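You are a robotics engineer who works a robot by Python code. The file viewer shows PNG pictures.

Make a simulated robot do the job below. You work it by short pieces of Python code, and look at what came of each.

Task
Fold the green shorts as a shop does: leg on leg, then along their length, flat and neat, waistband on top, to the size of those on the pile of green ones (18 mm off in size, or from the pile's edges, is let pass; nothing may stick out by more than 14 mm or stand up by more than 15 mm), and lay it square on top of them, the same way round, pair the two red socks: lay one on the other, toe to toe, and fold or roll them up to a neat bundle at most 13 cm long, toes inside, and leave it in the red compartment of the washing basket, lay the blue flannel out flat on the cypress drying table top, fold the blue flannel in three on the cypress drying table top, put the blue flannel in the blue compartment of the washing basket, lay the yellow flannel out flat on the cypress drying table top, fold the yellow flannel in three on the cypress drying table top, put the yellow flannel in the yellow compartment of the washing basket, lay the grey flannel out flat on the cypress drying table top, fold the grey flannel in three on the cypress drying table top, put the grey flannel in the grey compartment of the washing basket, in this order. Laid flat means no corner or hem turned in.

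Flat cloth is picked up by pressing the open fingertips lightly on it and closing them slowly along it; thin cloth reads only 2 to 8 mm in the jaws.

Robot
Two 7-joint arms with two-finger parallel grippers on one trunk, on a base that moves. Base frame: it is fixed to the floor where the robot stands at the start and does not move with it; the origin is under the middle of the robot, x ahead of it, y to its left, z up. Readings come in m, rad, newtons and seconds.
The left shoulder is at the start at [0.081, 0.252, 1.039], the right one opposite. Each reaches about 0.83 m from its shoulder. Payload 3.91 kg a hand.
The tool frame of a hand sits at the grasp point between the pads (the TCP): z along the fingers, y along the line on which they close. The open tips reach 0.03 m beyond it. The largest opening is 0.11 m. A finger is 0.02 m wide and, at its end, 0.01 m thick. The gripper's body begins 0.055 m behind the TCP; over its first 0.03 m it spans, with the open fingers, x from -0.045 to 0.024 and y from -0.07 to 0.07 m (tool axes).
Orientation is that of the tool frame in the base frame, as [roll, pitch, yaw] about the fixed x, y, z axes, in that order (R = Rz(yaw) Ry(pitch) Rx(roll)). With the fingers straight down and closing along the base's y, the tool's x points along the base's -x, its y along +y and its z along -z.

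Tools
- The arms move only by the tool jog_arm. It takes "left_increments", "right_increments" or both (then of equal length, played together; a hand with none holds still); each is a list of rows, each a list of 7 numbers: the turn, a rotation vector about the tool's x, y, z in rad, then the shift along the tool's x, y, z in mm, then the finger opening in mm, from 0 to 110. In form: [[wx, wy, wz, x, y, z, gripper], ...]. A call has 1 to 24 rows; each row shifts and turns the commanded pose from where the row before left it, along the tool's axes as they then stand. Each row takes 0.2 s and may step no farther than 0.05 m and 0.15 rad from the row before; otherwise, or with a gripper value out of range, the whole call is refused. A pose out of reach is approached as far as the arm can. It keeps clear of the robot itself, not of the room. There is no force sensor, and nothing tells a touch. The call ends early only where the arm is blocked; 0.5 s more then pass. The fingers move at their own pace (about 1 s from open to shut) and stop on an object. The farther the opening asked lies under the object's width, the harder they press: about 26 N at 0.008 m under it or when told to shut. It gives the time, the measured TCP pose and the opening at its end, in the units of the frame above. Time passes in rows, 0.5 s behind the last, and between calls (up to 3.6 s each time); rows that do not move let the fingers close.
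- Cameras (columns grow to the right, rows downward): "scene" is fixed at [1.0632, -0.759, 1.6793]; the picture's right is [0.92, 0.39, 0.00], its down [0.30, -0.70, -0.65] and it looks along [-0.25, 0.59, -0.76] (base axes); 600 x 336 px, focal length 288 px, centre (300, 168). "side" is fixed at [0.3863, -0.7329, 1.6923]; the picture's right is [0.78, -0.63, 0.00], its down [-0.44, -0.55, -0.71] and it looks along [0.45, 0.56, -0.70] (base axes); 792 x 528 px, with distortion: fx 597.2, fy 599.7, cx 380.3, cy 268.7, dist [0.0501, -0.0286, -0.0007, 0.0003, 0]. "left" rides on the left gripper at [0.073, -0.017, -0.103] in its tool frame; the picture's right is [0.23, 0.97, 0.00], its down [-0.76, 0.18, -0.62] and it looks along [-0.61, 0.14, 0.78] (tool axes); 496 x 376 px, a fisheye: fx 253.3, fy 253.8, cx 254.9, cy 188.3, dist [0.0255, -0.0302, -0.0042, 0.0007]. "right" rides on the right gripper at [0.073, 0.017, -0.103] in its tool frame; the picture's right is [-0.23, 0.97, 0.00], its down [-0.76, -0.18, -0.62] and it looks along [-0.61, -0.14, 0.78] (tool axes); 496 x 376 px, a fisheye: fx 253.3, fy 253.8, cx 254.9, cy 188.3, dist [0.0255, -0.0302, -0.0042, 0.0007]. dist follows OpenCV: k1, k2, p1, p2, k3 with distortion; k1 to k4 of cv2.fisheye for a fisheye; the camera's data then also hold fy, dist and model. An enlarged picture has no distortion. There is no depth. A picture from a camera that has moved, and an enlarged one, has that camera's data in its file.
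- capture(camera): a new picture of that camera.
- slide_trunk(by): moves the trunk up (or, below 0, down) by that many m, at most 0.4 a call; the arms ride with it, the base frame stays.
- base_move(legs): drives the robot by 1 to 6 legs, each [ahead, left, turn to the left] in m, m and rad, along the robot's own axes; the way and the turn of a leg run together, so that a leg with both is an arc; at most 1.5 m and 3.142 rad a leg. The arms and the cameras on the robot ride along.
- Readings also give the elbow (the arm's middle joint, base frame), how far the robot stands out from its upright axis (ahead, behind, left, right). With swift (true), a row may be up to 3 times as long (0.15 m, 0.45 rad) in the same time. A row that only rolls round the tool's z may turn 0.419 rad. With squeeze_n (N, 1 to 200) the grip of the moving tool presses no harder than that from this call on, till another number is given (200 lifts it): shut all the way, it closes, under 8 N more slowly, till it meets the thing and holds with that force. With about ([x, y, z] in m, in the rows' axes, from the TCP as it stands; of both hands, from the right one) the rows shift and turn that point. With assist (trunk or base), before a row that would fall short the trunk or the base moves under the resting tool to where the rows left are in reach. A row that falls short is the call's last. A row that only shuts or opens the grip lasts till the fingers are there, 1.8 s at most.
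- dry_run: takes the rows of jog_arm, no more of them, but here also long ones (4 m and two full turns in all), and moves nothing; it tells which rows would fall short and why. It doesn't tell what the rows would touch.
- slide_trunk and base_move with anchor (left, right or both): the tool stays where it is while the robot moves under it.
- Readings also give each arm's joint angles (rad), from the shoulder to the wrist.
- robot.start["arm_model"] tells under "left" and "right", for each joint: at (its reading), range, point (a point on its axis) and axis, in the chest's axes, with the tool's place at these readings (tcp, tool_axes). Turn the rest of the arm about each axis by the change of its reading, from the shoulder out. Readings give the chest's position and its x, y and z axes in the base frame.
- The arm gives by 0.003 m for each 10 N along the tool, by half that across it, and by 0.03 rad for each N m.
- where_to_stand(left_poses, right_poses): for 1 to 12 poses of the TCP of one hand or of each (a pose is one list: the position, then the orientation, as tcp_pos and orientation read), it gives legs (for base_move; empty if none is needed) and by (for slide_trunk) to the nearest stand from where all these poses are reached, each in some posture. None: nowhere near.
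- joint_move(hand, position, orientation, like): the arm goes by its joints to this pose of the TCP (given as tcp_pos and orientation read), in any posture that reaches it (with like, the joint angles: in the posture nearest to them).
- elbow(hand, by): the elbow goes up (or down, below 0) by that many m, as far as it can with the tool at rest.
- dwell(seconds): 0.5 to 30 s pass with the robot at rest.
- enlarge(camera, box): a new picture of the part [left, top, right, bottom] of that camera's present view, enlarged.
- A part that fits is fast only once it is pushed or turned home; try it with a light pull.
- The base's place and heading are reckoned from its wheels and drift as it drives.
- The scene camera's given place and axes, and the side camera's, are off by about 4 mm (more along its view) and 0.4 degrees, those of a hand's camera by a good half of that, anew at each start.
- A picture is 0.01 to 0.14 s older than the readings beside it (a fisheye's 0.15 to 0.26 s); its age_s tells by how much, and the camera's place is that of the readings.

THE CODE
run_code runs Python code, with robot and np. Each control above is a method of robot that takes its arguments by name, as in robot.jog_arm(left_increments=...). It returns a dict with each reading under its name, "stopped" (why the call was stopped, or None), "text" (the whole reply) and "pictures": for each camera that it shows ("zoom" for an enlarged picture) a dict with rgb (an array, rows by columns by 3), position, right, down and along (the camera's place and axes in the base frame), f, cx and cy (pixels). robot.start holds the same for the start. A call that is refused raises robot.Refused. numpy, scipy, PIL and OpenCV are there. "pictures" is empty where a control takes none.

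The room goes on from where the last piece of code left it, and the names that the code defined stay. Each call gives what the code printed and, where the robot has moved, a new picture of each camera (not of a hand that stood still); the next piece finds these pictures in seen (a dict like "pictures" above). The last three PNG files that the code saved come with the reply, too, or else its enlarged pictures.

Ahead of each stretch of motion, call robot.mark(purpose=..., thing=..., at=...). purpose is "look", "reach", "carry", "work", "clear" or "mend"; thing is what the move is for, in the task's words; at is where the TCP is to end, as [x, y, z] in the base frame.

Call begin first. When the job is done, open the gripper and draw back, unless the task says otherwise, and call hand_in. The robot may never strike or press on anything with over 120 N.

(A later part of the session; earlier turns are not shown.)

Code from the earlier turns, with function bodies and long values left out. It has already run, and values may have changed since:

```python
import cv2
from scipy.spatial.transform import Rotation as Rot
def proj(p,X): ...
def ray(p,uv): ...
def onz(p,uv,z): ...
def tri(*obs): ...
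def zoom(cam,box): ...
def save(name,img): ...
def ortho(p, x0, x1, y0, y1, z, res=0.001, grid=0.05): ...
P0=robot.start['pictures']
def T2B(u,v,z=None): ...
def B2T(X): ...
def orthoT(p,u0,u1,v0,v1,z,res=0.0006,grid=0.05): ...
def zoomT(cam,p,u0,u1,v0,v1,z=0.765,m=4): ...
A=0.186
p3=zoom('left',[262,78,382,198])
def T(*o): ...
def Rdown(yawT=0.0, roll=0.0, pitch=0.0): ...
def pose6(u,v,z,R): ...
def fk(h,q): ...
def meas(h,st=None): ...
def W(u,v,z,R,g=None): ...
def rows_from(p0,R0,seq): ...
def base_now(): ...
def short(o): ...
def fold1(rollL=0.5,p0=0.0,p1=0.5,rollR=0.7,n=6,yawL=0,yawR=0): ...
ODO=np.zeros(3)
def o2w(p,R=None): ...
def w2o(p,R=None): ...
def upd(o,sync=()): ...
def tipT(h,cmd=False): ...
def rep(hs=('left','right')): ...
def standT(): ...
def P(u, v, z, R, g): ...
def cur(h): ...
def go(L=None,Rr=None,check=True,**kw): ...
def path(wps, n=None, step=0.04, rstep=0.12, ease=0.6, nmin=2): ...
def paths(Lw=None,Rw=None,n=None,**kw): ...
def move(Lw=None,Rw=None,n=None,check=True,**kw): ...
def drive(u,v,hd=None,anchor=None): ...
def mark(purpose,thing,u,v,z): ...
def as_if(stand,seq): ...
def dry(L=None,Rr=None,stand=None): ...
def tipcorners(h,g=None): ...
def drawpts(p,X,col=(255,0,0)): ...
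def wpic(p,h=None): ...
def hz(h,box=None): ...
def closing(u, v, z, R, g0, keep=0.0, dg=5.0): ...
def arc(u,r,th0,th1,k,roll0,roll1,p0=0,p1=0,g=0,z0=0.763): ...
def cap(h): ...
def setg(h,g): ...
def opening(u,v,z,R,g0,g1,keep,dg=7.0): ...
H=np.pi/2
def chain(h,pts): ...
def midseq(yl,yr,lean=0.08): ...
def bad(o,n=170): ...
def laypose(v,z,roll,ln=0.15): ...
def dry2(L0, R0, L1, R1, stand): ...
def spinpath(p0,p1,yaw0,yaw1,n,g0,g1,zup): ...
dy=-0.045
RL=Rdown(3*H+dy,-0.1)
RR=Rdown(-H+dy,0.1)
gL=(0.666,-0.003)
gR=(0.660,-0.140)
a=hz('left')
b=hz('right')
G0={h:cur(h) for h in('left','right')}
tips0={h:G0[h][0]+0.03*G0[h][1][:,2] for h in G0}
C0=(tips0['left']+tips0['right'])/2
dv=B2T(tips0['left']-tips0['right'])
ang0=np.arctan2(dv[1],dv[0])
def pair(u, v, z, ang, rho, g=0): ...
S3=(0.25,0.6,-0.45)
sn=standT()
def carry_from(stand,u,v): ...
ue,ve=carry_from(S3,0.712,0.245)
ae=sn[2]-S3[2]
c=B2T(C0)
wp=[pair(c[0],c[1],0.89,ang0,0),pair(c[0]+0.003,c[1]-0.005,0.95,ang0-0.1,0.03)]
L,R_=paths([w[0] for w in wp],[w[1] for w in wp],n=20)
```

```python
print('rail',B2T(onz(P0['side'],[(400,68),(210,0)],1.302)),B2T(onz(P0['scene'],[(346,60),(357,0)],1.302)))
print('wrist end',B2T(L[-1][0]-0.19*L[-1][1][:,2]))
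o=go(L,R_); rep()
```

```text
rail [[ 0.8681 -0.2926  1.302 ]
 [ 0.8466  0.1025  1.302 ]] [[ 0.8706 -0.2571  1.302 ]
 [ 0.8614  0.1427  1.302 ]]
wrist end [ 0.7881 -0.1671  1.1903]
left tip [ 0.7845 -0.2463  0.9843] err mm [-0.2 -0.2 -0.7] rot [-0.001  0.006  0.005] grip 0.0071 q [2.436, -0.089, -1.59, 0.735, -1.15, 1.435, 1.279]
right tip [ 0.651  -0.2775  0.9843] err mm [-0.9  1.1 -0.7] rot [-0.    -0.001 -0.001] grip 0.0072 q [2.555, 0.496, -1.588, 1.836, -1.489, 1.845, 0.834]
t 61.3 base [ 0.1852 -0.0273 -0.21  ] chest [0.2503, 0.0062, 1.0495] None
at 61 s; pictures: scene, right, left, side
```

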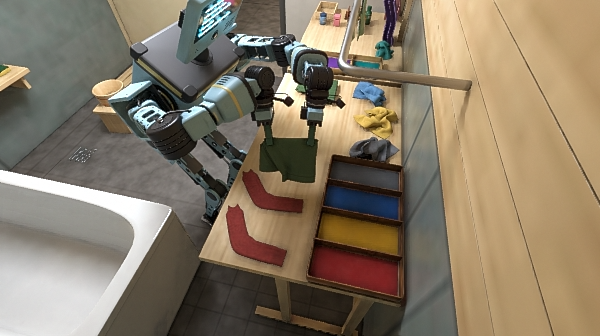

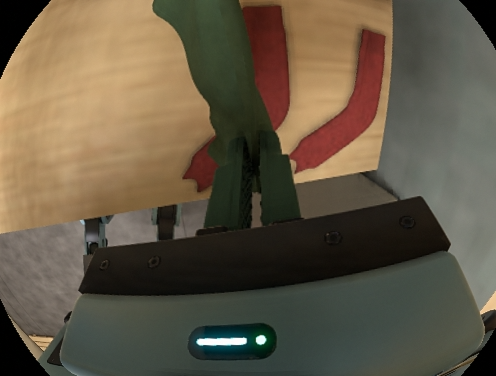

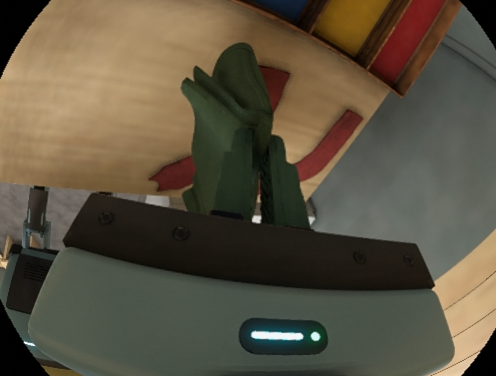

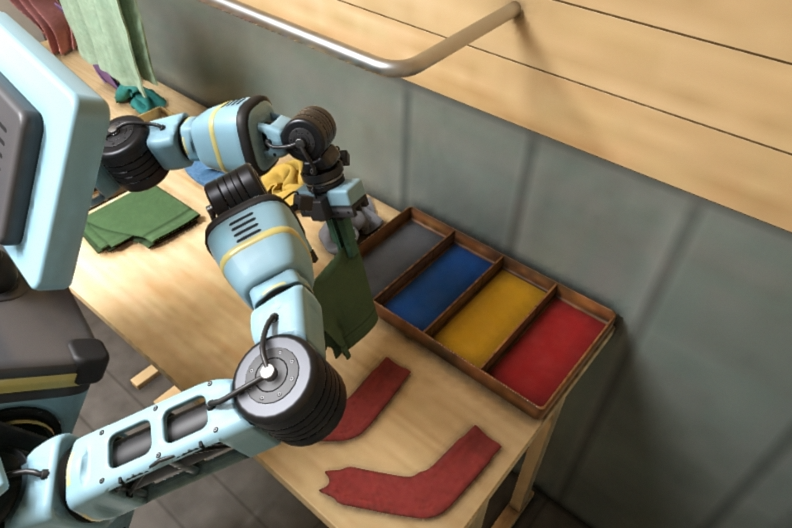

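```python
SK={'left':cap('left'),'right':cap('right')}
save('a.png',zoom('scene',[245,115,345,190])['rgb'])
o=drive(*S3); rep()
pl=cap('left'); pr=cap('right')
save('c.png',np.hstack([orthoT(pl,0.52,0.92,0.15,0.55,0.783,res=0.0007),orthoT(pr,0.52,0.92,0.15,0.55,0.783,res=0.0007)]))
```

```text
left tip [0.781  0.2465 0.9848] err mm [0. 0. 0.] rot [0. 0. 0.] grip 0.0071 q [2.436, -0.087, -1.59, 0.738, -1.152, 1.433, 1.283]
right tip [0.6444 0.2465 0.9858] err mm [0. 0. 0.] rot [0. 0. 0.] grip 0.0072 q [2.555, 0.496, -1.588, 1.836, -1.491, 1.845, 0.833]
t 69.2 base [ 0.2447  0.5941 -0.441 ] chest [0.194, 0.6168, 1.0498] None
at 69 s; pictures: scene, right, left, side, a.png, c.png
```

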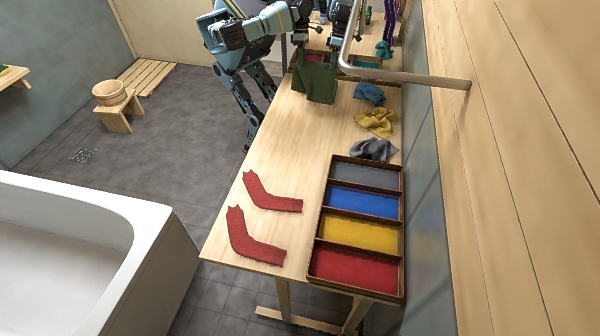

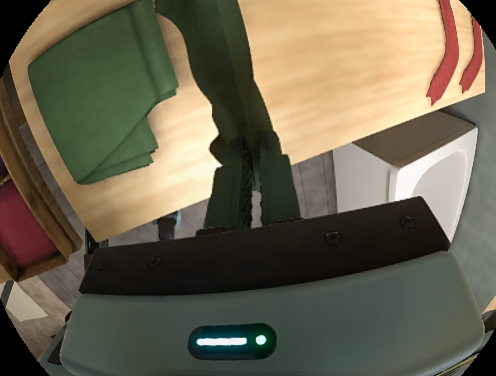

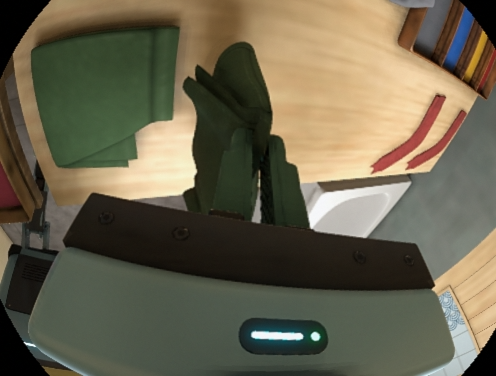

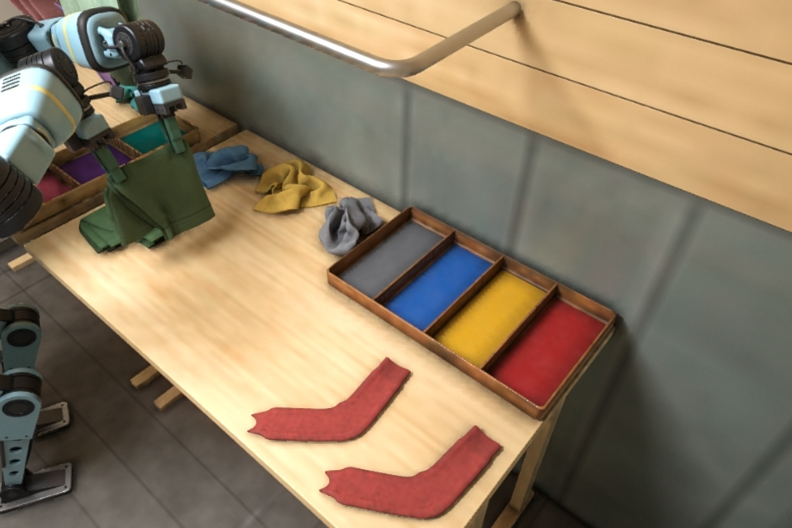

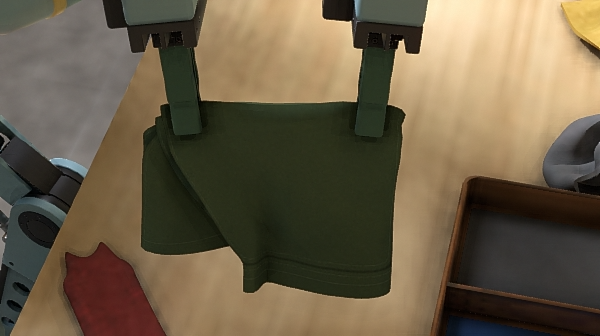

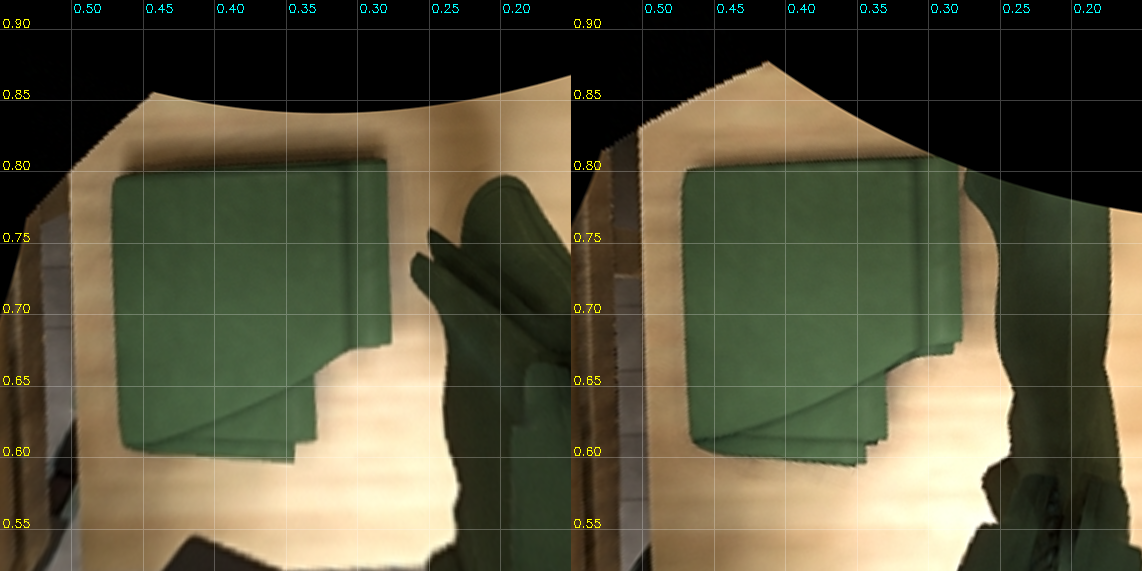

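```python
a=hz('left',[20,10,200,190]); b=hz('right',[15,0,205,190])
save('a.png',np.hstack([a['rgb'],b['rgb']]))
save('c.png',np.hstack([orthoT(a,0.56,0.84,0.24,0.50,0.786,res=0.0005),orthoT(b,0.56,0.84,0.24,0.50,0.786,res=0.0005),orthoT(p3,0.56,0.84,0.24,0.50,0.786,res=0.0005)]))
save('b.png',zoom('side',[70,110,240,260])['rgb'])
```

```text
at 72 s; pictures: a.png, c.png, b.png
```

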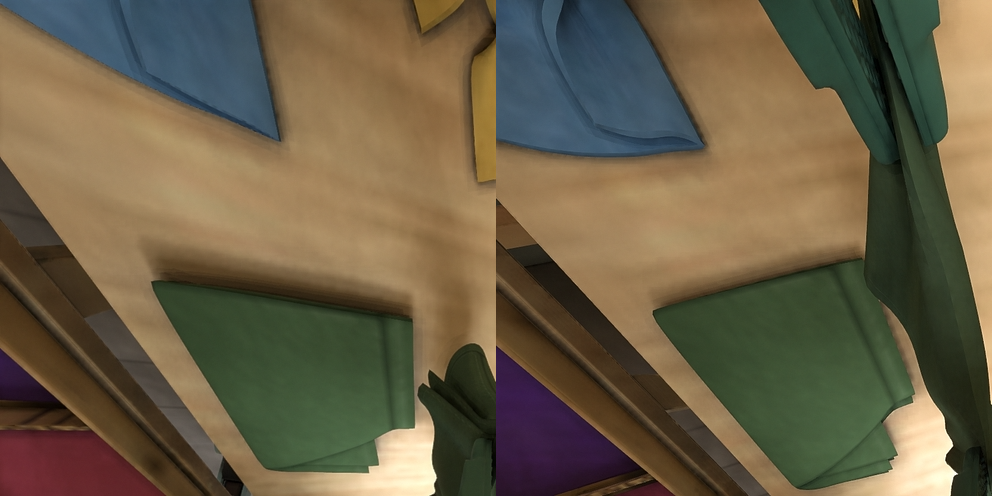

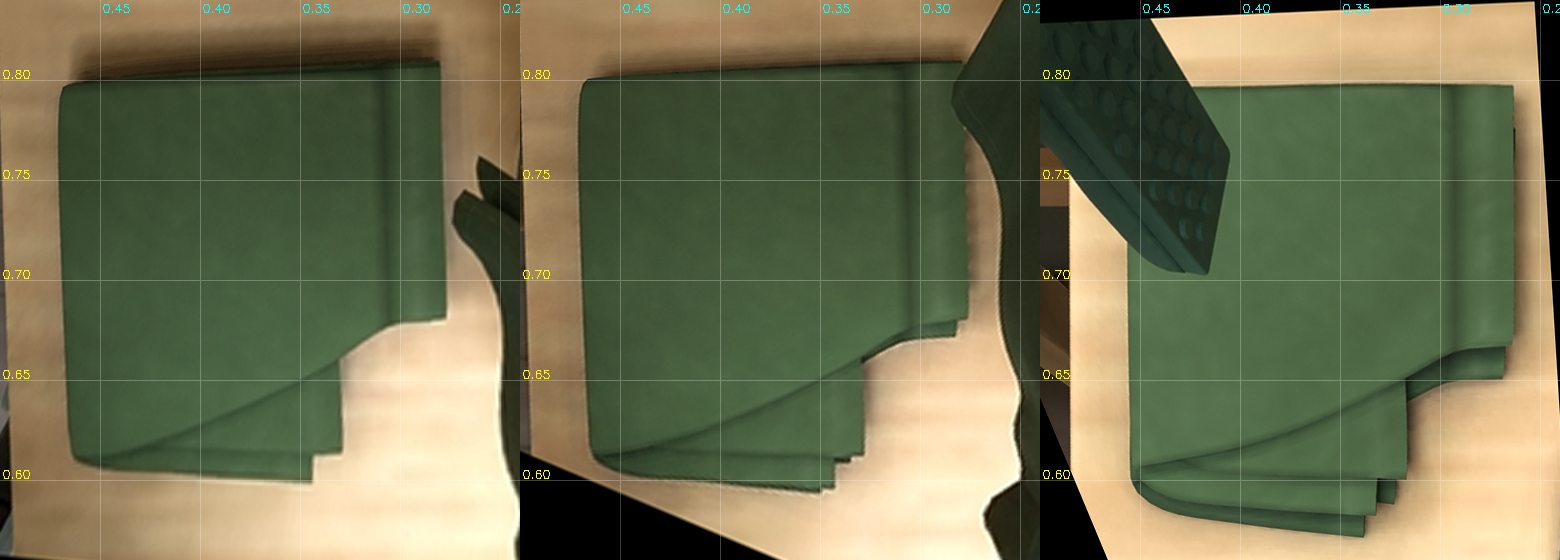

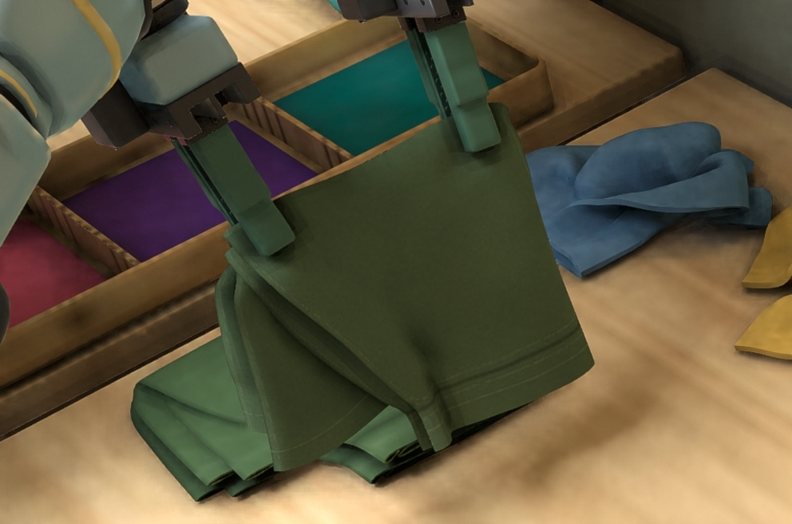

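```python
def fit_odo(now,ref):
    # now, ref: table-axes points as they read now and as they are; updates ODO
    global ODO
    a=T2B(*np.array(now,float).T); b=T2B(*np.array(ref,float).T)
    ca,cb=a.mean(0),b.mean(0); Hm=(a-ca).T@(b-cb); th=np.arctan2(Hm[0,1]-Hm[1,0],Hm[0,0]+Hm[1,1])
    Rz=np.array([[np.cos(th),-np.sin(th)],[np.sin(th),np.cos(th)]]); t=cb-Rz@ca
    print('turn',th,'resid',np.round(((a@Rz.T+t)-b)*1000,1).tolist())
    ODO=np.r_[Rz@ODO[:2]+t,ODO[2]+th]; print('ODO',ODO)
fit_odo([(0.810,0.280),(0.680,0.277),(0.613,0.329),(0.598,0.344),(0.610,0.464),(0.802,0.465)],[(0.802,0.265),(0.672,0.265),(0.606,0.318),(0.590,0.333),(0.607,0.453),(0.800,0.450)])
rep()
uc=0.707
wp=[pair(uc,v,z,0.0,r) for v,z,r in [(0.24,0.955,0.35),(0.27,0.913,0.38),(0.32,0.888,0.45),(0.37,0.85,0.52),(0.408,0.818,0.58),(0.432,0.802,0.6)]]
L,R_=paths([w[0] for w in wp],[w[1] for w in wp],n=16)
print(bad(dry(L,R_)))
```

```text
turn -0.024664947256695196 resid [[0.1, -0.5], [0.0, -0.3], [0.2, 0.3], [1.5, 1.0], [-0.5, 0.2], [-1.3, -0.7]]
ODO [-0.0152  0.0017 -0.0247]
left tip [0.7722 0.2317 0.9848] err mm [0. 0. 0.] rot [0. 0. 0.] grip 0.0071 q [2.436, -0.087, -1.59, 0.738, -1.152, 1.433, 1.283]
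right tip [0.6357 0.2351 0.9858] err mm [0. 0. 0.] rot [0. 0. 0.] grip 0.0072 q [2.555, 0.496, -1.588, 1.836, -1.491, 1.845, 0.833]
t 69.2 base [ 0.2446  0.5924 -0.4657] chest [0.194, 0.6168, 1.0498] None
{}
at 72 s; pictures: scene, side
```

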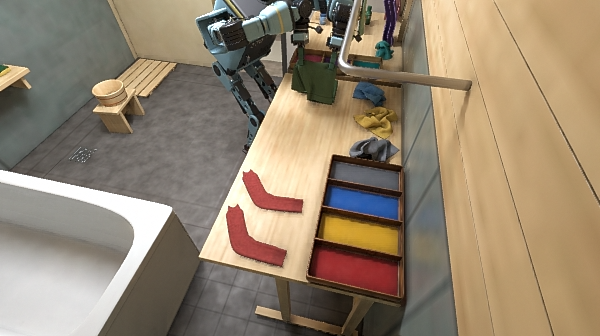

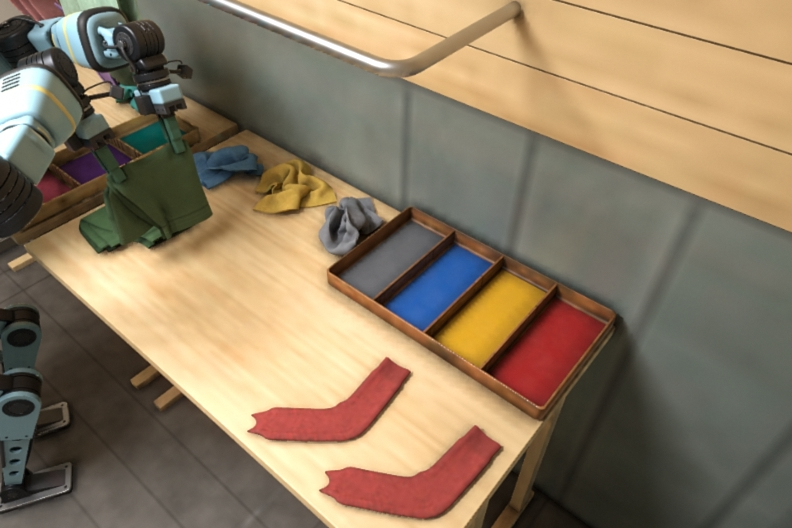

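```python
mark('carry','green shorts',0.775,0.45,0.825)
o=go(L,R_); rep()
pl=cap('left'); pr=cap('right')
save('c.png',np.hstack([orthoT(pl,0.54,0.86,0.22,0.52,0.795,res=0.0006),orthoT(pr,0.54,0.86,0.22,0.52,0.795,res=0.0006)]))
save('a.png',zoom('side',[65,150,215,260])['rgb']); save('b.png',zoom('scene',[283,62,353,112])['rgb'])
```

```text
left tip [0.7754 0.4342 0.8028] err mm [-0.5  2.2  0.7] rot [-0.004  0.003  0.   ] grip 0.0078 q [2.157, 0.778, -1.735, 1.847, -1.447, 0.815, 1.426]
right tip [0.6392 0.4303 0.8014] err mm [ 1.1 -1.5 -0.7] rot [-0.002 -0.006 -0.002] grip 0.0075 q [2.34, -0.199, -1.881, 1.696, -1.641, 1.78, 1.37]
t 75.2 base [ 0.2446  0.5926 -0.4657] chest [0.1944, 0.6174, 1.0486] None
at 76 s; pictures: scene, right, left, side, c.png, a.png, b.png
```

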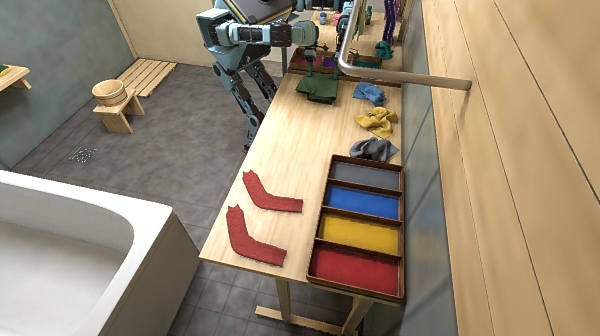

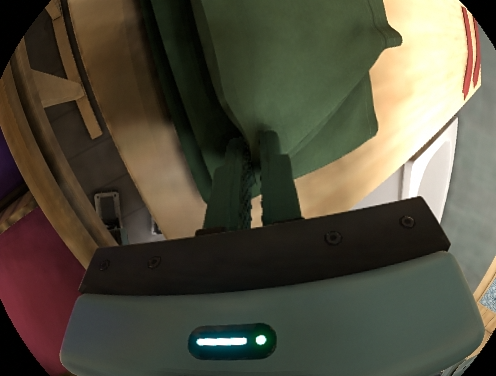

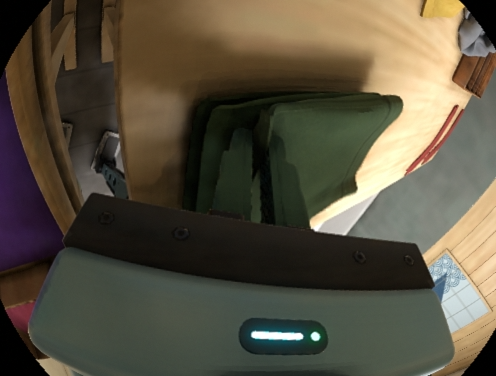

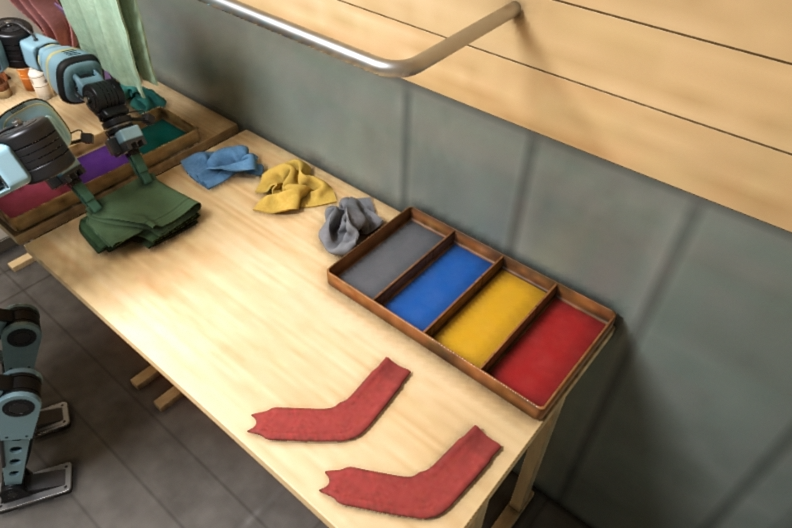

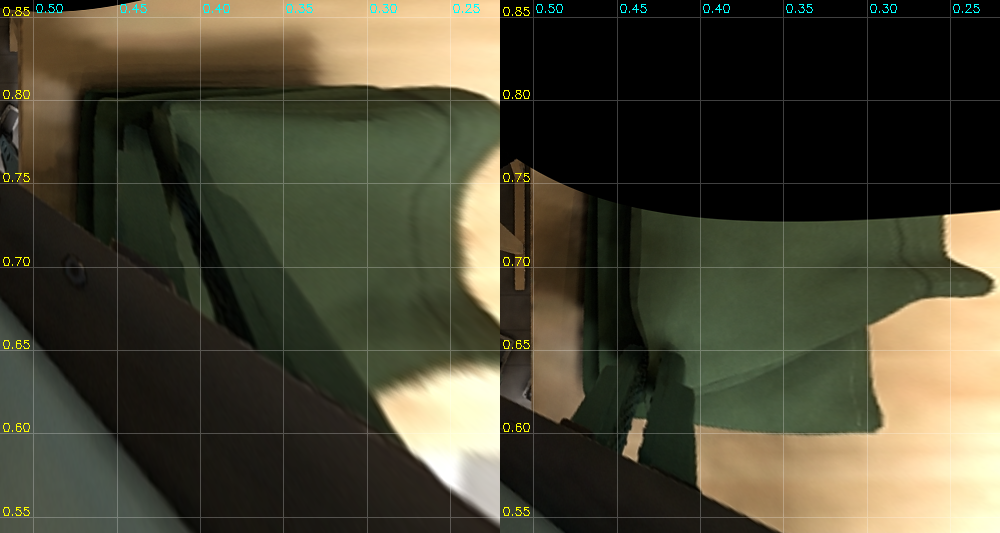

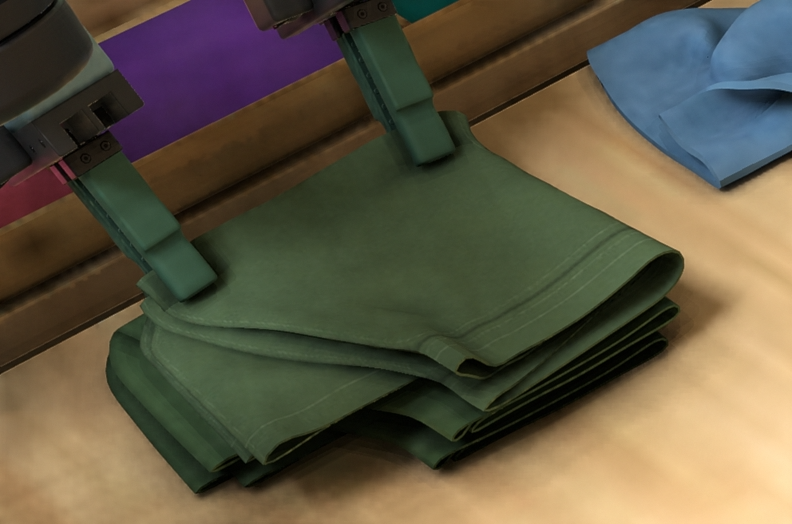

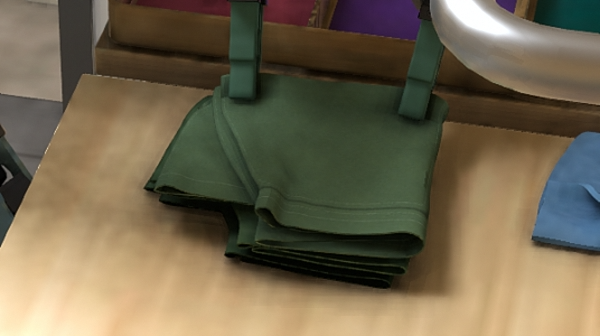

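```python
sa=zoom('side',[65,150,215,260]); sb=zoom('scene',[283,62,353,112])
for n,a_,b_ in [('our wb far',(683,258),(424,243)),('our low corner',(485,409),(254,240)),('our top corner',(465,362),(257,207)),('our hem',(265,463),(160,190)),('pile wb far',(678,305),(405,270)),('pile wb near',(452,440),(239,243)),('pile hem2',(210,471),(143,189)),('our fold far',(463,113),(445,98)),('our fold near',(137,277),(222,76)),('L finger',(437,162),(412,118)),('R finger',(198,293),(242,97))]:
    print(n,T((sa,a_),(sb,b_)))
for h in('left','right'):
    p,R=o2w(*meas(h)); print(h,B2T(p+R@np.array([0,0.014,0.027])),B2T(p+R@np.array([0,-0.014,0.027])))
a=hz('left',[170,70,420,240]); b=hz('right',[140,0,420,230]); save('a.png',np.hstack([a['rgb'],b['rgb']]))
```

```text
our wb far (array([0.8217, 0.2675, 0.8026]), [0.0025, 0.0025])
our low corner (array([0.695 , 0.2557, 0.7938]), [0.0024, 0.0024])
our top corner (array([0.6955, 0.261 , 0.8198]), [0.0024, 0.0024])
our hem (array([0.6093, 0.3106, 0.7872]), [0.0033, 0.0033])
pile wb far (array([0.8103, 0.2634, 0.7805]), [0.0014, 0.0014])
pile wb near (array([0.6806, 0.2698, 0.7772]), [0.0037, 0.0037])
pile hem2 (array([0.5917, 0.3319, 0.7762]), [0.001, 0.001])
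our fold far (array([0.8132, 0.4365, 0.818 ]), [0.004, 0.004])
our fold near (array([0.6315, 0.4433, 0.8127]), [0.001, 0.001])
L finger (array([0.7894, 0.4317, 0.801 ]), [0.0028, 0.0028])
R finger (array([0.6505, 0.4288, 0.8019]), [0.0037, 0.0037])
left [0.7757 0.4244 0.8133] [0.7757 0.4474 0.7973]
right [0.6389 0.4204 0.8117] [0.639  0.4435 0.7959]
at 76 s; pictures: a.png
```

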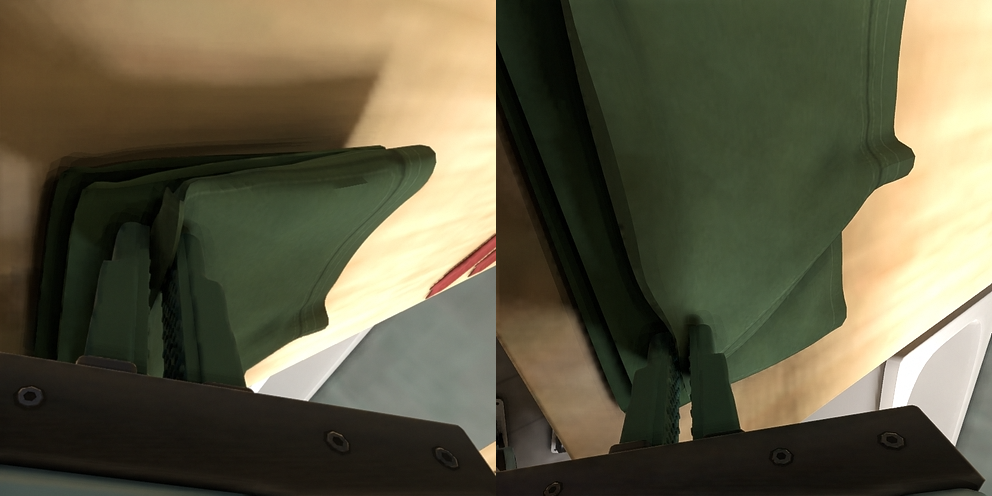

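```python
fin=pair(0.702,0.4365,0.801,-0.025,0.6)
L,R_=paths([fin[0]],[fin[1]],n=3)
o=go(L,R_)
mark('clear','green shorts',0.77,0.49,0.88)
op=[pair(0.702,0.4365,0.802,-0.025,0.6,g) for g in (14,22)]
wp=[pair(0.702,0.455,0.818,-0.025,0.52,26),pair(0.702,0.47,0.86,-0.025,0.3,26)]
L=[w[0] for w in op]; R_=[w[1] for w in op]
L+=path([L[-1]]+[w[0] for w in wp],n=6); R_+=path([R_[-1]]+[w[1] for w in wp],n=6)
o=go(L,R_); rep()
sa=zoom('side',[65,150,215,260]); sb=zoom('scene',[283,62,353,112])
pl=cap('left'); pr=cap('right')
save('c.png',np.hstack([orthoT(pl,0.54,0.86,0.22,0.52,0.8,res=0.0006),orthoT(pr,0.54,0.86,0.22,0.52,0.8,res=0.0006)]))
save('a.png',sa['rgb']); save('b.png',sb['rgb'])
```

```text
left tip [0.7704 0.4698 0.8596] err mm [-0.5  1.2 -0.4] rot [ 0.005  0.001 -0.001] grip 0.0255 q [2.347, 0.709, -1.733, 1.812, -1.318, 1.21, 1.478]
right tip [0.6342 0.4726 0.8591] err mm [ 0.5  1.  -1. ] rot [-0.001 -0.    -0.003] grip 0.0261 q [2.382, -0.091, -1.672, 1.754, -1.522, 1.686, 1.374]
t 79.1 base [ 0.2446  0.5926 -0.4657] chest [0.1934, 0.6173, 1.0509] None
at 79 s; pictures: scene, right, left, side, c.png, a.png, b.png
```

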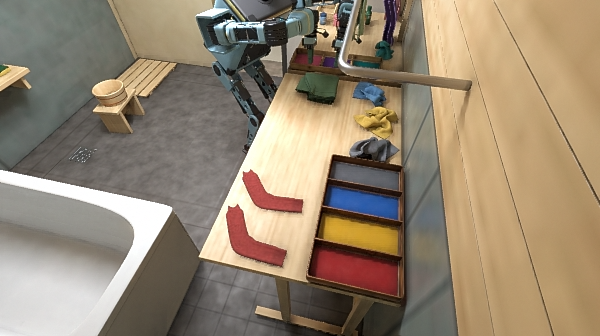

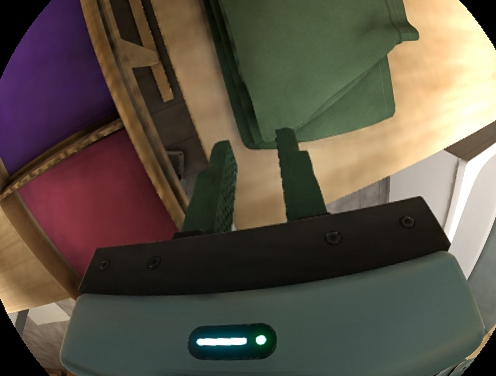

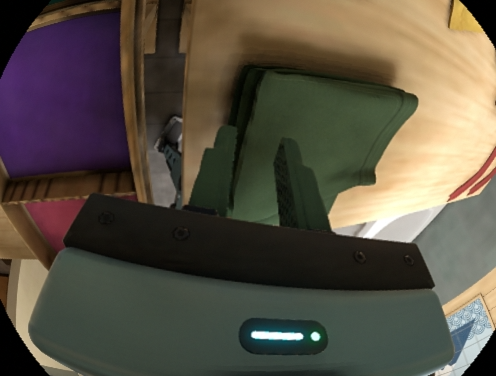

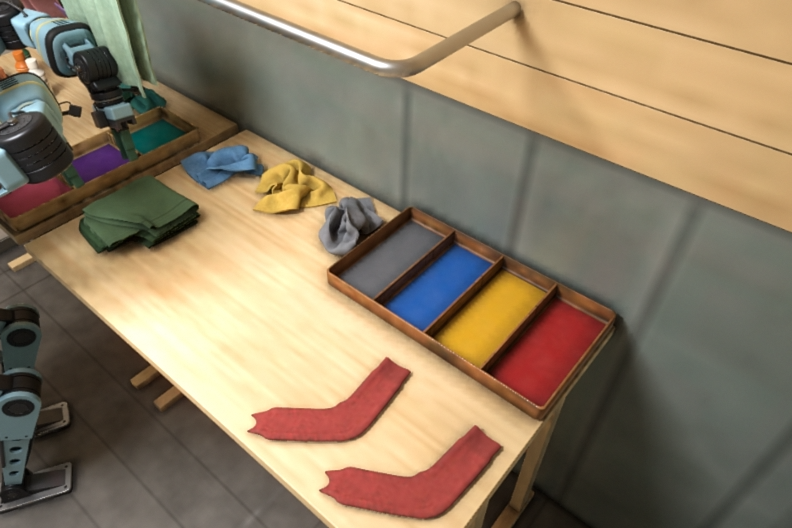

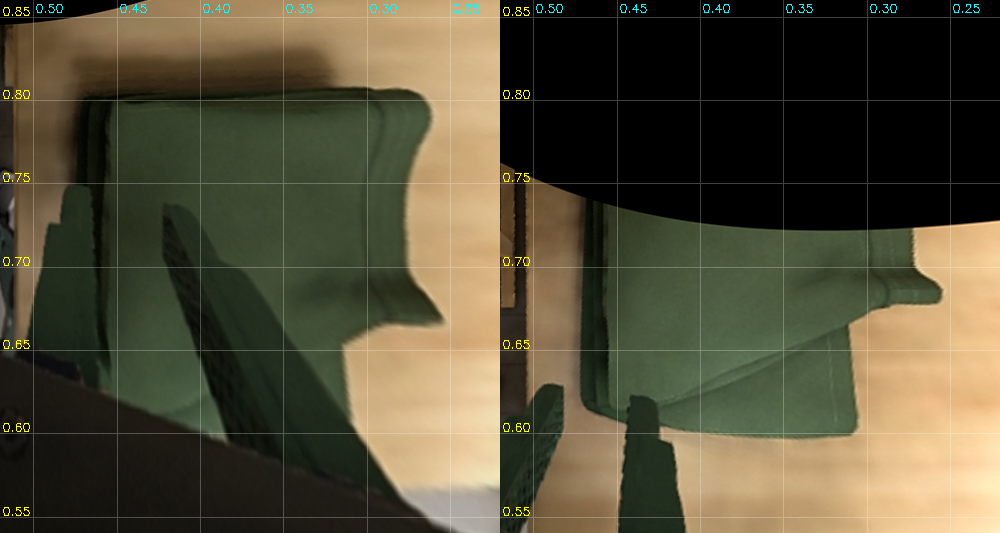

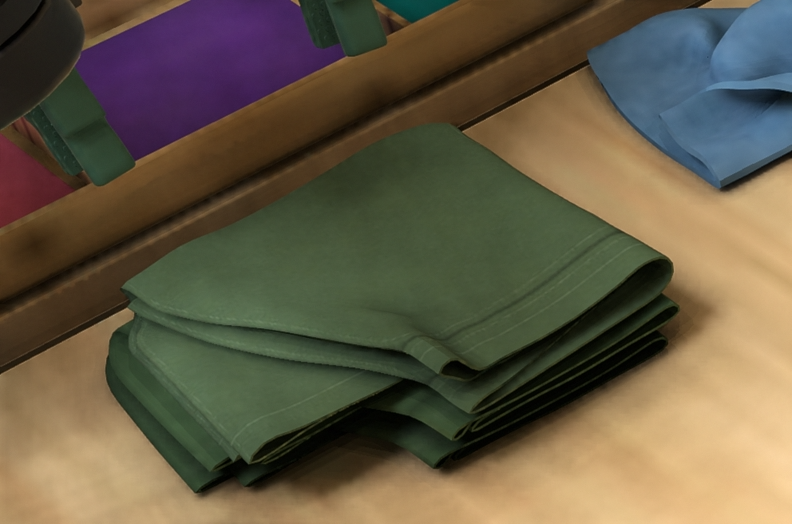

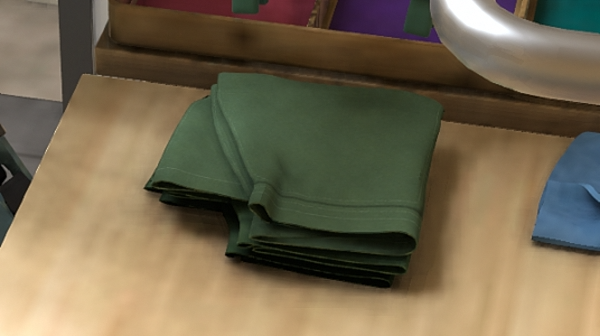

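```python
s1=zoom('side',[125,180,215,255]); s2=zoom('scene',[298,80,345,110]); h1=hz('left',[330,80,440,200]); h2=hz('right',[350,0,440,90])
save('a.png',s1['rgb']); save('b.png',cv2.resize(s2['rgb'],None,fx=1.5,fy=1.5,interpolation=cv2.INTER_CUBIC)); save('c.png',np.hstack([h1['rgb'],h2['rgb']]))
```

```text
at 79 s; pictures: a.png, b.png, c.png
```

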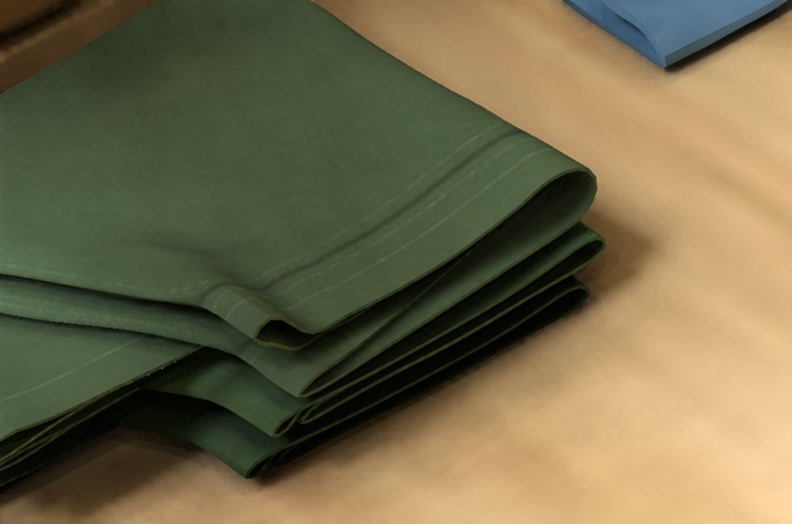

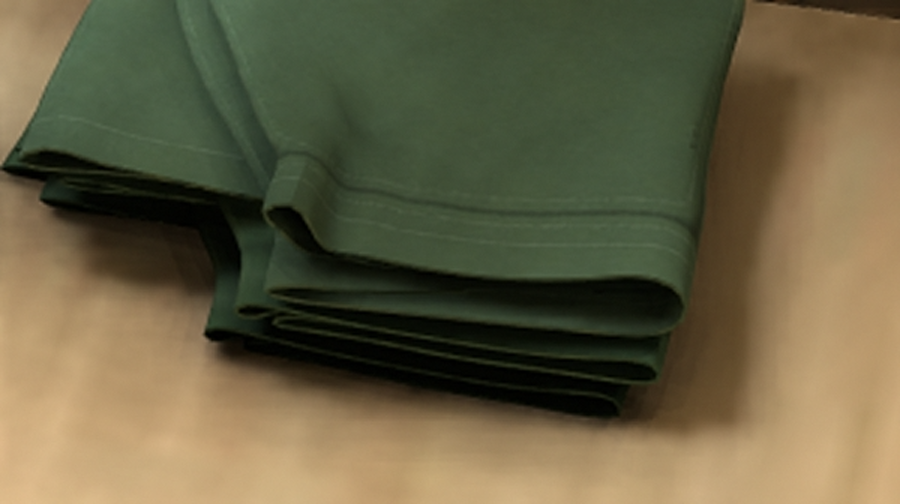

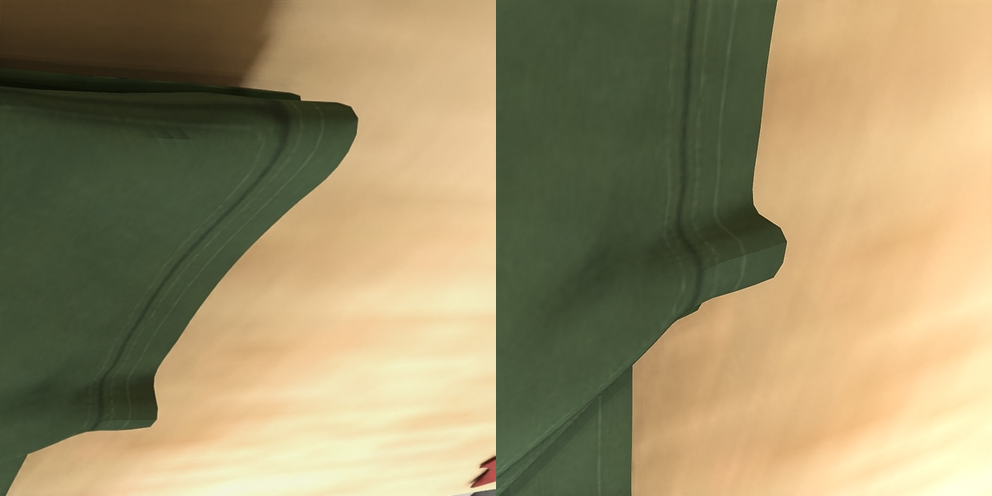

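```python
f=lambda x,y:(x/1.5,y/1.5)
for n,a_,b_ in [('curl top',(270,320),f(290,207)),('curl outer',(255,338),f(266,208)),('valley',(315,333),f(330,252)),('bulb top',(570,168),f(640,278)),('bulb out',(596,185),f(683,305)),('low corner',(300,394),f(270,295)),('pile top far',(598,237),f(640,364)),('pile near',(276,434),f(240,311)),('pile low near',(248,474),f(205,335))]:
    print(n,T((s1,a_),(s2,b_)))
print('curl',T((h1,(157,415)),(h2,(787-496,242))),'valley',T((h1,(155,378)),(h2,(755-496,205))))
for n,a_,b_ in [('fold near',(122,289),(219,74)),('fold far',(460,126),(441,104)),('hem',(250,462),(150,183)),('pile hem2',(210,471),(143,189)),('pile fold near',(112,335),None)]:
    if b_: print(n,T((sa,a_),(sb,b_)))
```

```text
curl top (array([0.6949, 0.2751, 0.813 ]), [0.0023, 0.0023])
curl outer (array([0.6876, 0.2737, 0.8117]), [0.0029, 0.0029])
valley (array([0.7077, 0.275 , 0.799 ]), [0.0021, 0.0021])
bulb top (array([0.8035, 0.2602, 0.8163]), [0.0011, 0.0011])
bulb out (array([0.8159, 0.2697, 0.7993]), [0.0033, 0.0033])
low corner (array([0.6917, 0.2643, 0.7889]), [0.0018, 0.0018])
pile top far (array([0.8062, 0.2592, 0.786 ]), [0.0015, 0.0015])
pile near (array([0.6815, 0.2688, 0.777 ]), [0.0028, 0.0028])
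pile low near (array([0.67  , 0.2733, 0.7638]), [0.0021, 0.0021])
curl (array([0.6867, 0.2742, 0.8147]), [0.0015, 0.0015]) valley (array([0.6982, 0.2763, 0.8047]), [0.0011, 0.0011])
fold near (array([0.6262, 0.4548, 0.8047]), [0.0029, 0.0029])
fold far (array([0.8104, 0.4386, 0.8107]), [0.0043, 0.0043])
hem (array([0.6021, 0.3073, 0.7947]), [0.0033, 0.0033])
pile hem2 (array([0.5917, 0.3319, 0.7762]), [0.001, 0.001])
at 79 s; pictures: none, as the robot has not moved
```

```python
B4={'left':hz('left',[220,50,440,230]),'right':hz('right',[210,0,430,160])}
mark('work','green shorts',0.7405,0.289,0.818)
Rw=[P(0.64,0.40,0.865,Rdown(-2*H+0.45,-0.15),60),P(0.70,0.31,0.855,Rdown(-H-0.35),95),P(0.7405,0.289,0.835,Rdown(-H),95)]
Lw=[P(0.765,0.50,0.89,Rdown(2*H,-0.3),26)]
L,R_=paths(Lw,Rw)
R_+=path([R_[-1],P(0.7405,0.289,0.789,Rdown(-H),95)],n=6,ease=1.0)
o=go(L,R_); rep()
save('a.png',zoom('side',[125,180,215,255])['rgb']); save('b.png',zoom('scene',[283,62,353,112])['rgb'])
```

```text
left tip [0.7664 0.501  0.8873] err mm [ 1.1  1.3 -2.7] rot [-0.001 -0.     0.   ] grip 0.0255 q [2.428, 0.808, -1.726, 1.969, -1.393, 1.236, 1.607]
right tip [0.7415 0.2885 0.7962] err mm [ 1.1 -0.3  7.2] rot [ 0.    -0.001 -0.001] grip 0.0949 q [2.129, 0.267, -1.604, 1.344, -1.587, 1.525, -0.953]
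t 84.5 base [ 0.2446  0.5926 -0.4657] chest [0.1932, 0.6178, 1.0517] None
at 85 s; pictures: scene, right, left, side, a.png, b.png
```

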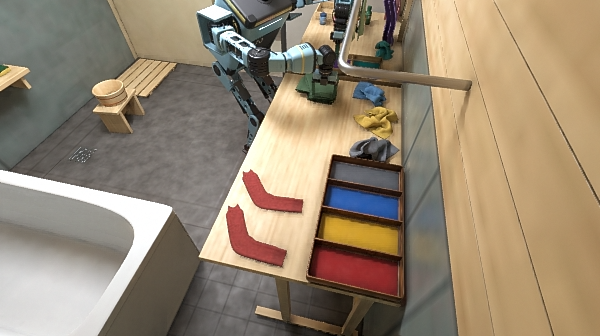

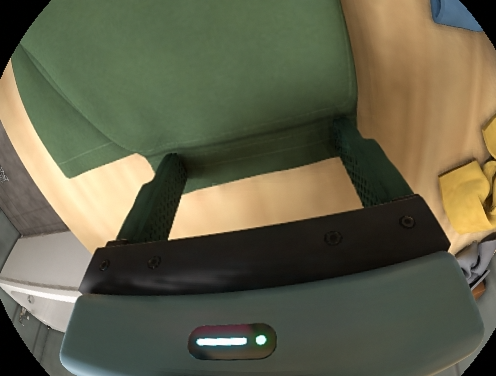

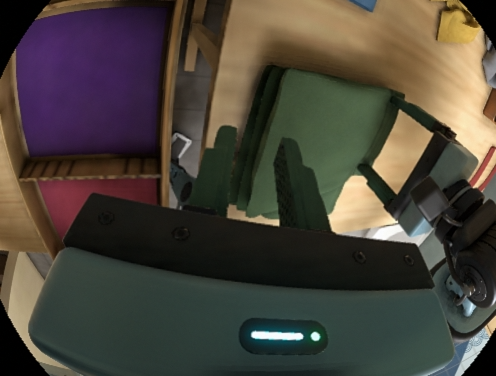

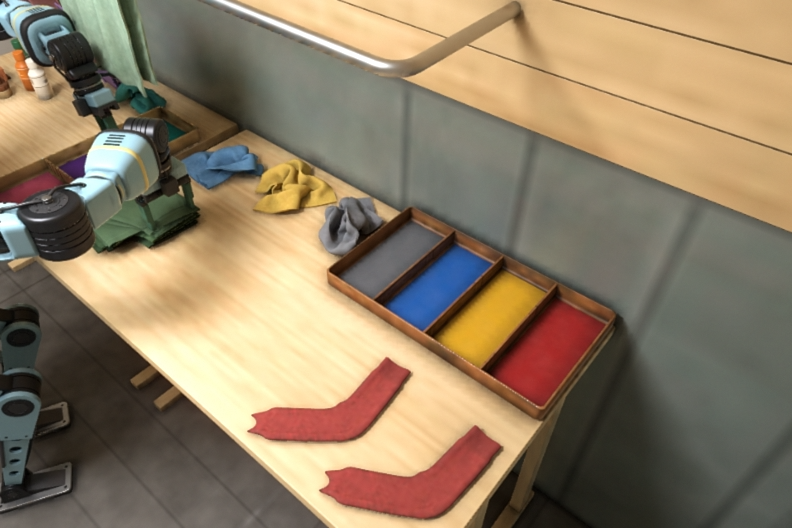

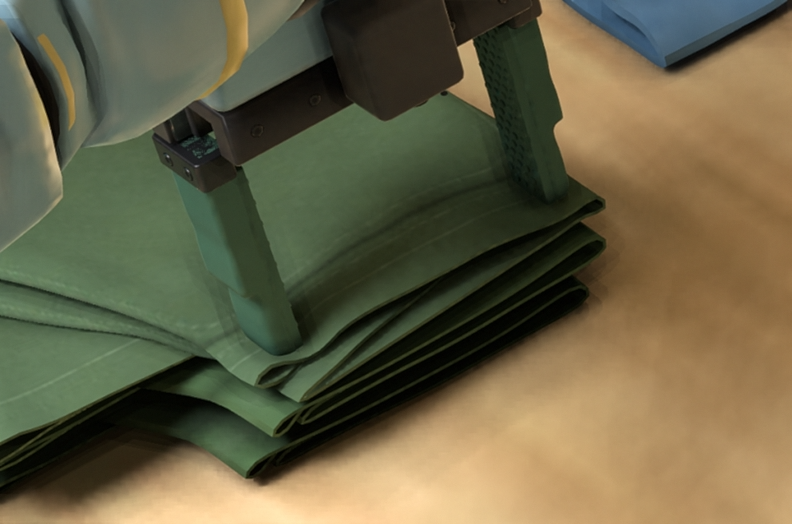

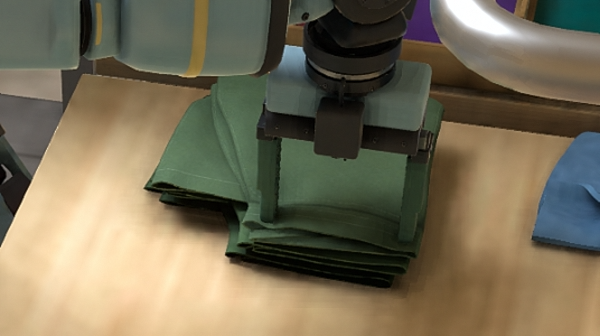

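```python
o=upd(robot.dwell(seconds=5))
mark('clear','green shorts',0.72,0.24,0.90)
o=move(None,[P(0.7405,0.289,0.825,Rdown(-H),95),P(0.725,0.25,0.87,Rdown(-H),95)],n=6); rep()
s1=zoom('side',[125,180,215,255]); s2=zoom('scene',[298,80,345,110]); h1=hz('left',[330,60,450,180]); h2=cap('right')
save('a.png',s1['rgb']); save('b.png',cv2.resize(s2['rgb'],None,fx=1.5,fy=1.5,interpolation=cv2.INTER_CUBIC)); save('c.png',np.hstack([h1['rgb'],hz('right',[150,10,350,190])['rgb']]))
```

```text
left tip [0.7661 0.5014 0.8884] err mm [ 0.8  1.7 -1.6] rot [-0.001  0.002  0.   ] grip 0.0255 q [2.431, 0.81, -1.724, 1.969, -1.389, 1.239, 1.607]
right tip [0.7275 0.2489 0.8714] err mm [ 2.7 -0.5  1.4] rot [-0.002  0.001 -0.001] grip 0.0954 q [2.257, 0.367, -1.566, 1.393, -1.487, 1.63, -1.002]
t 91.2 base [ 0.2446  0.5926 -0.4657] chest [0.1955, 0.6178, 1.0496] None
at 91 s; pictures: scene, right, side, a.png, b.png, c.png
```

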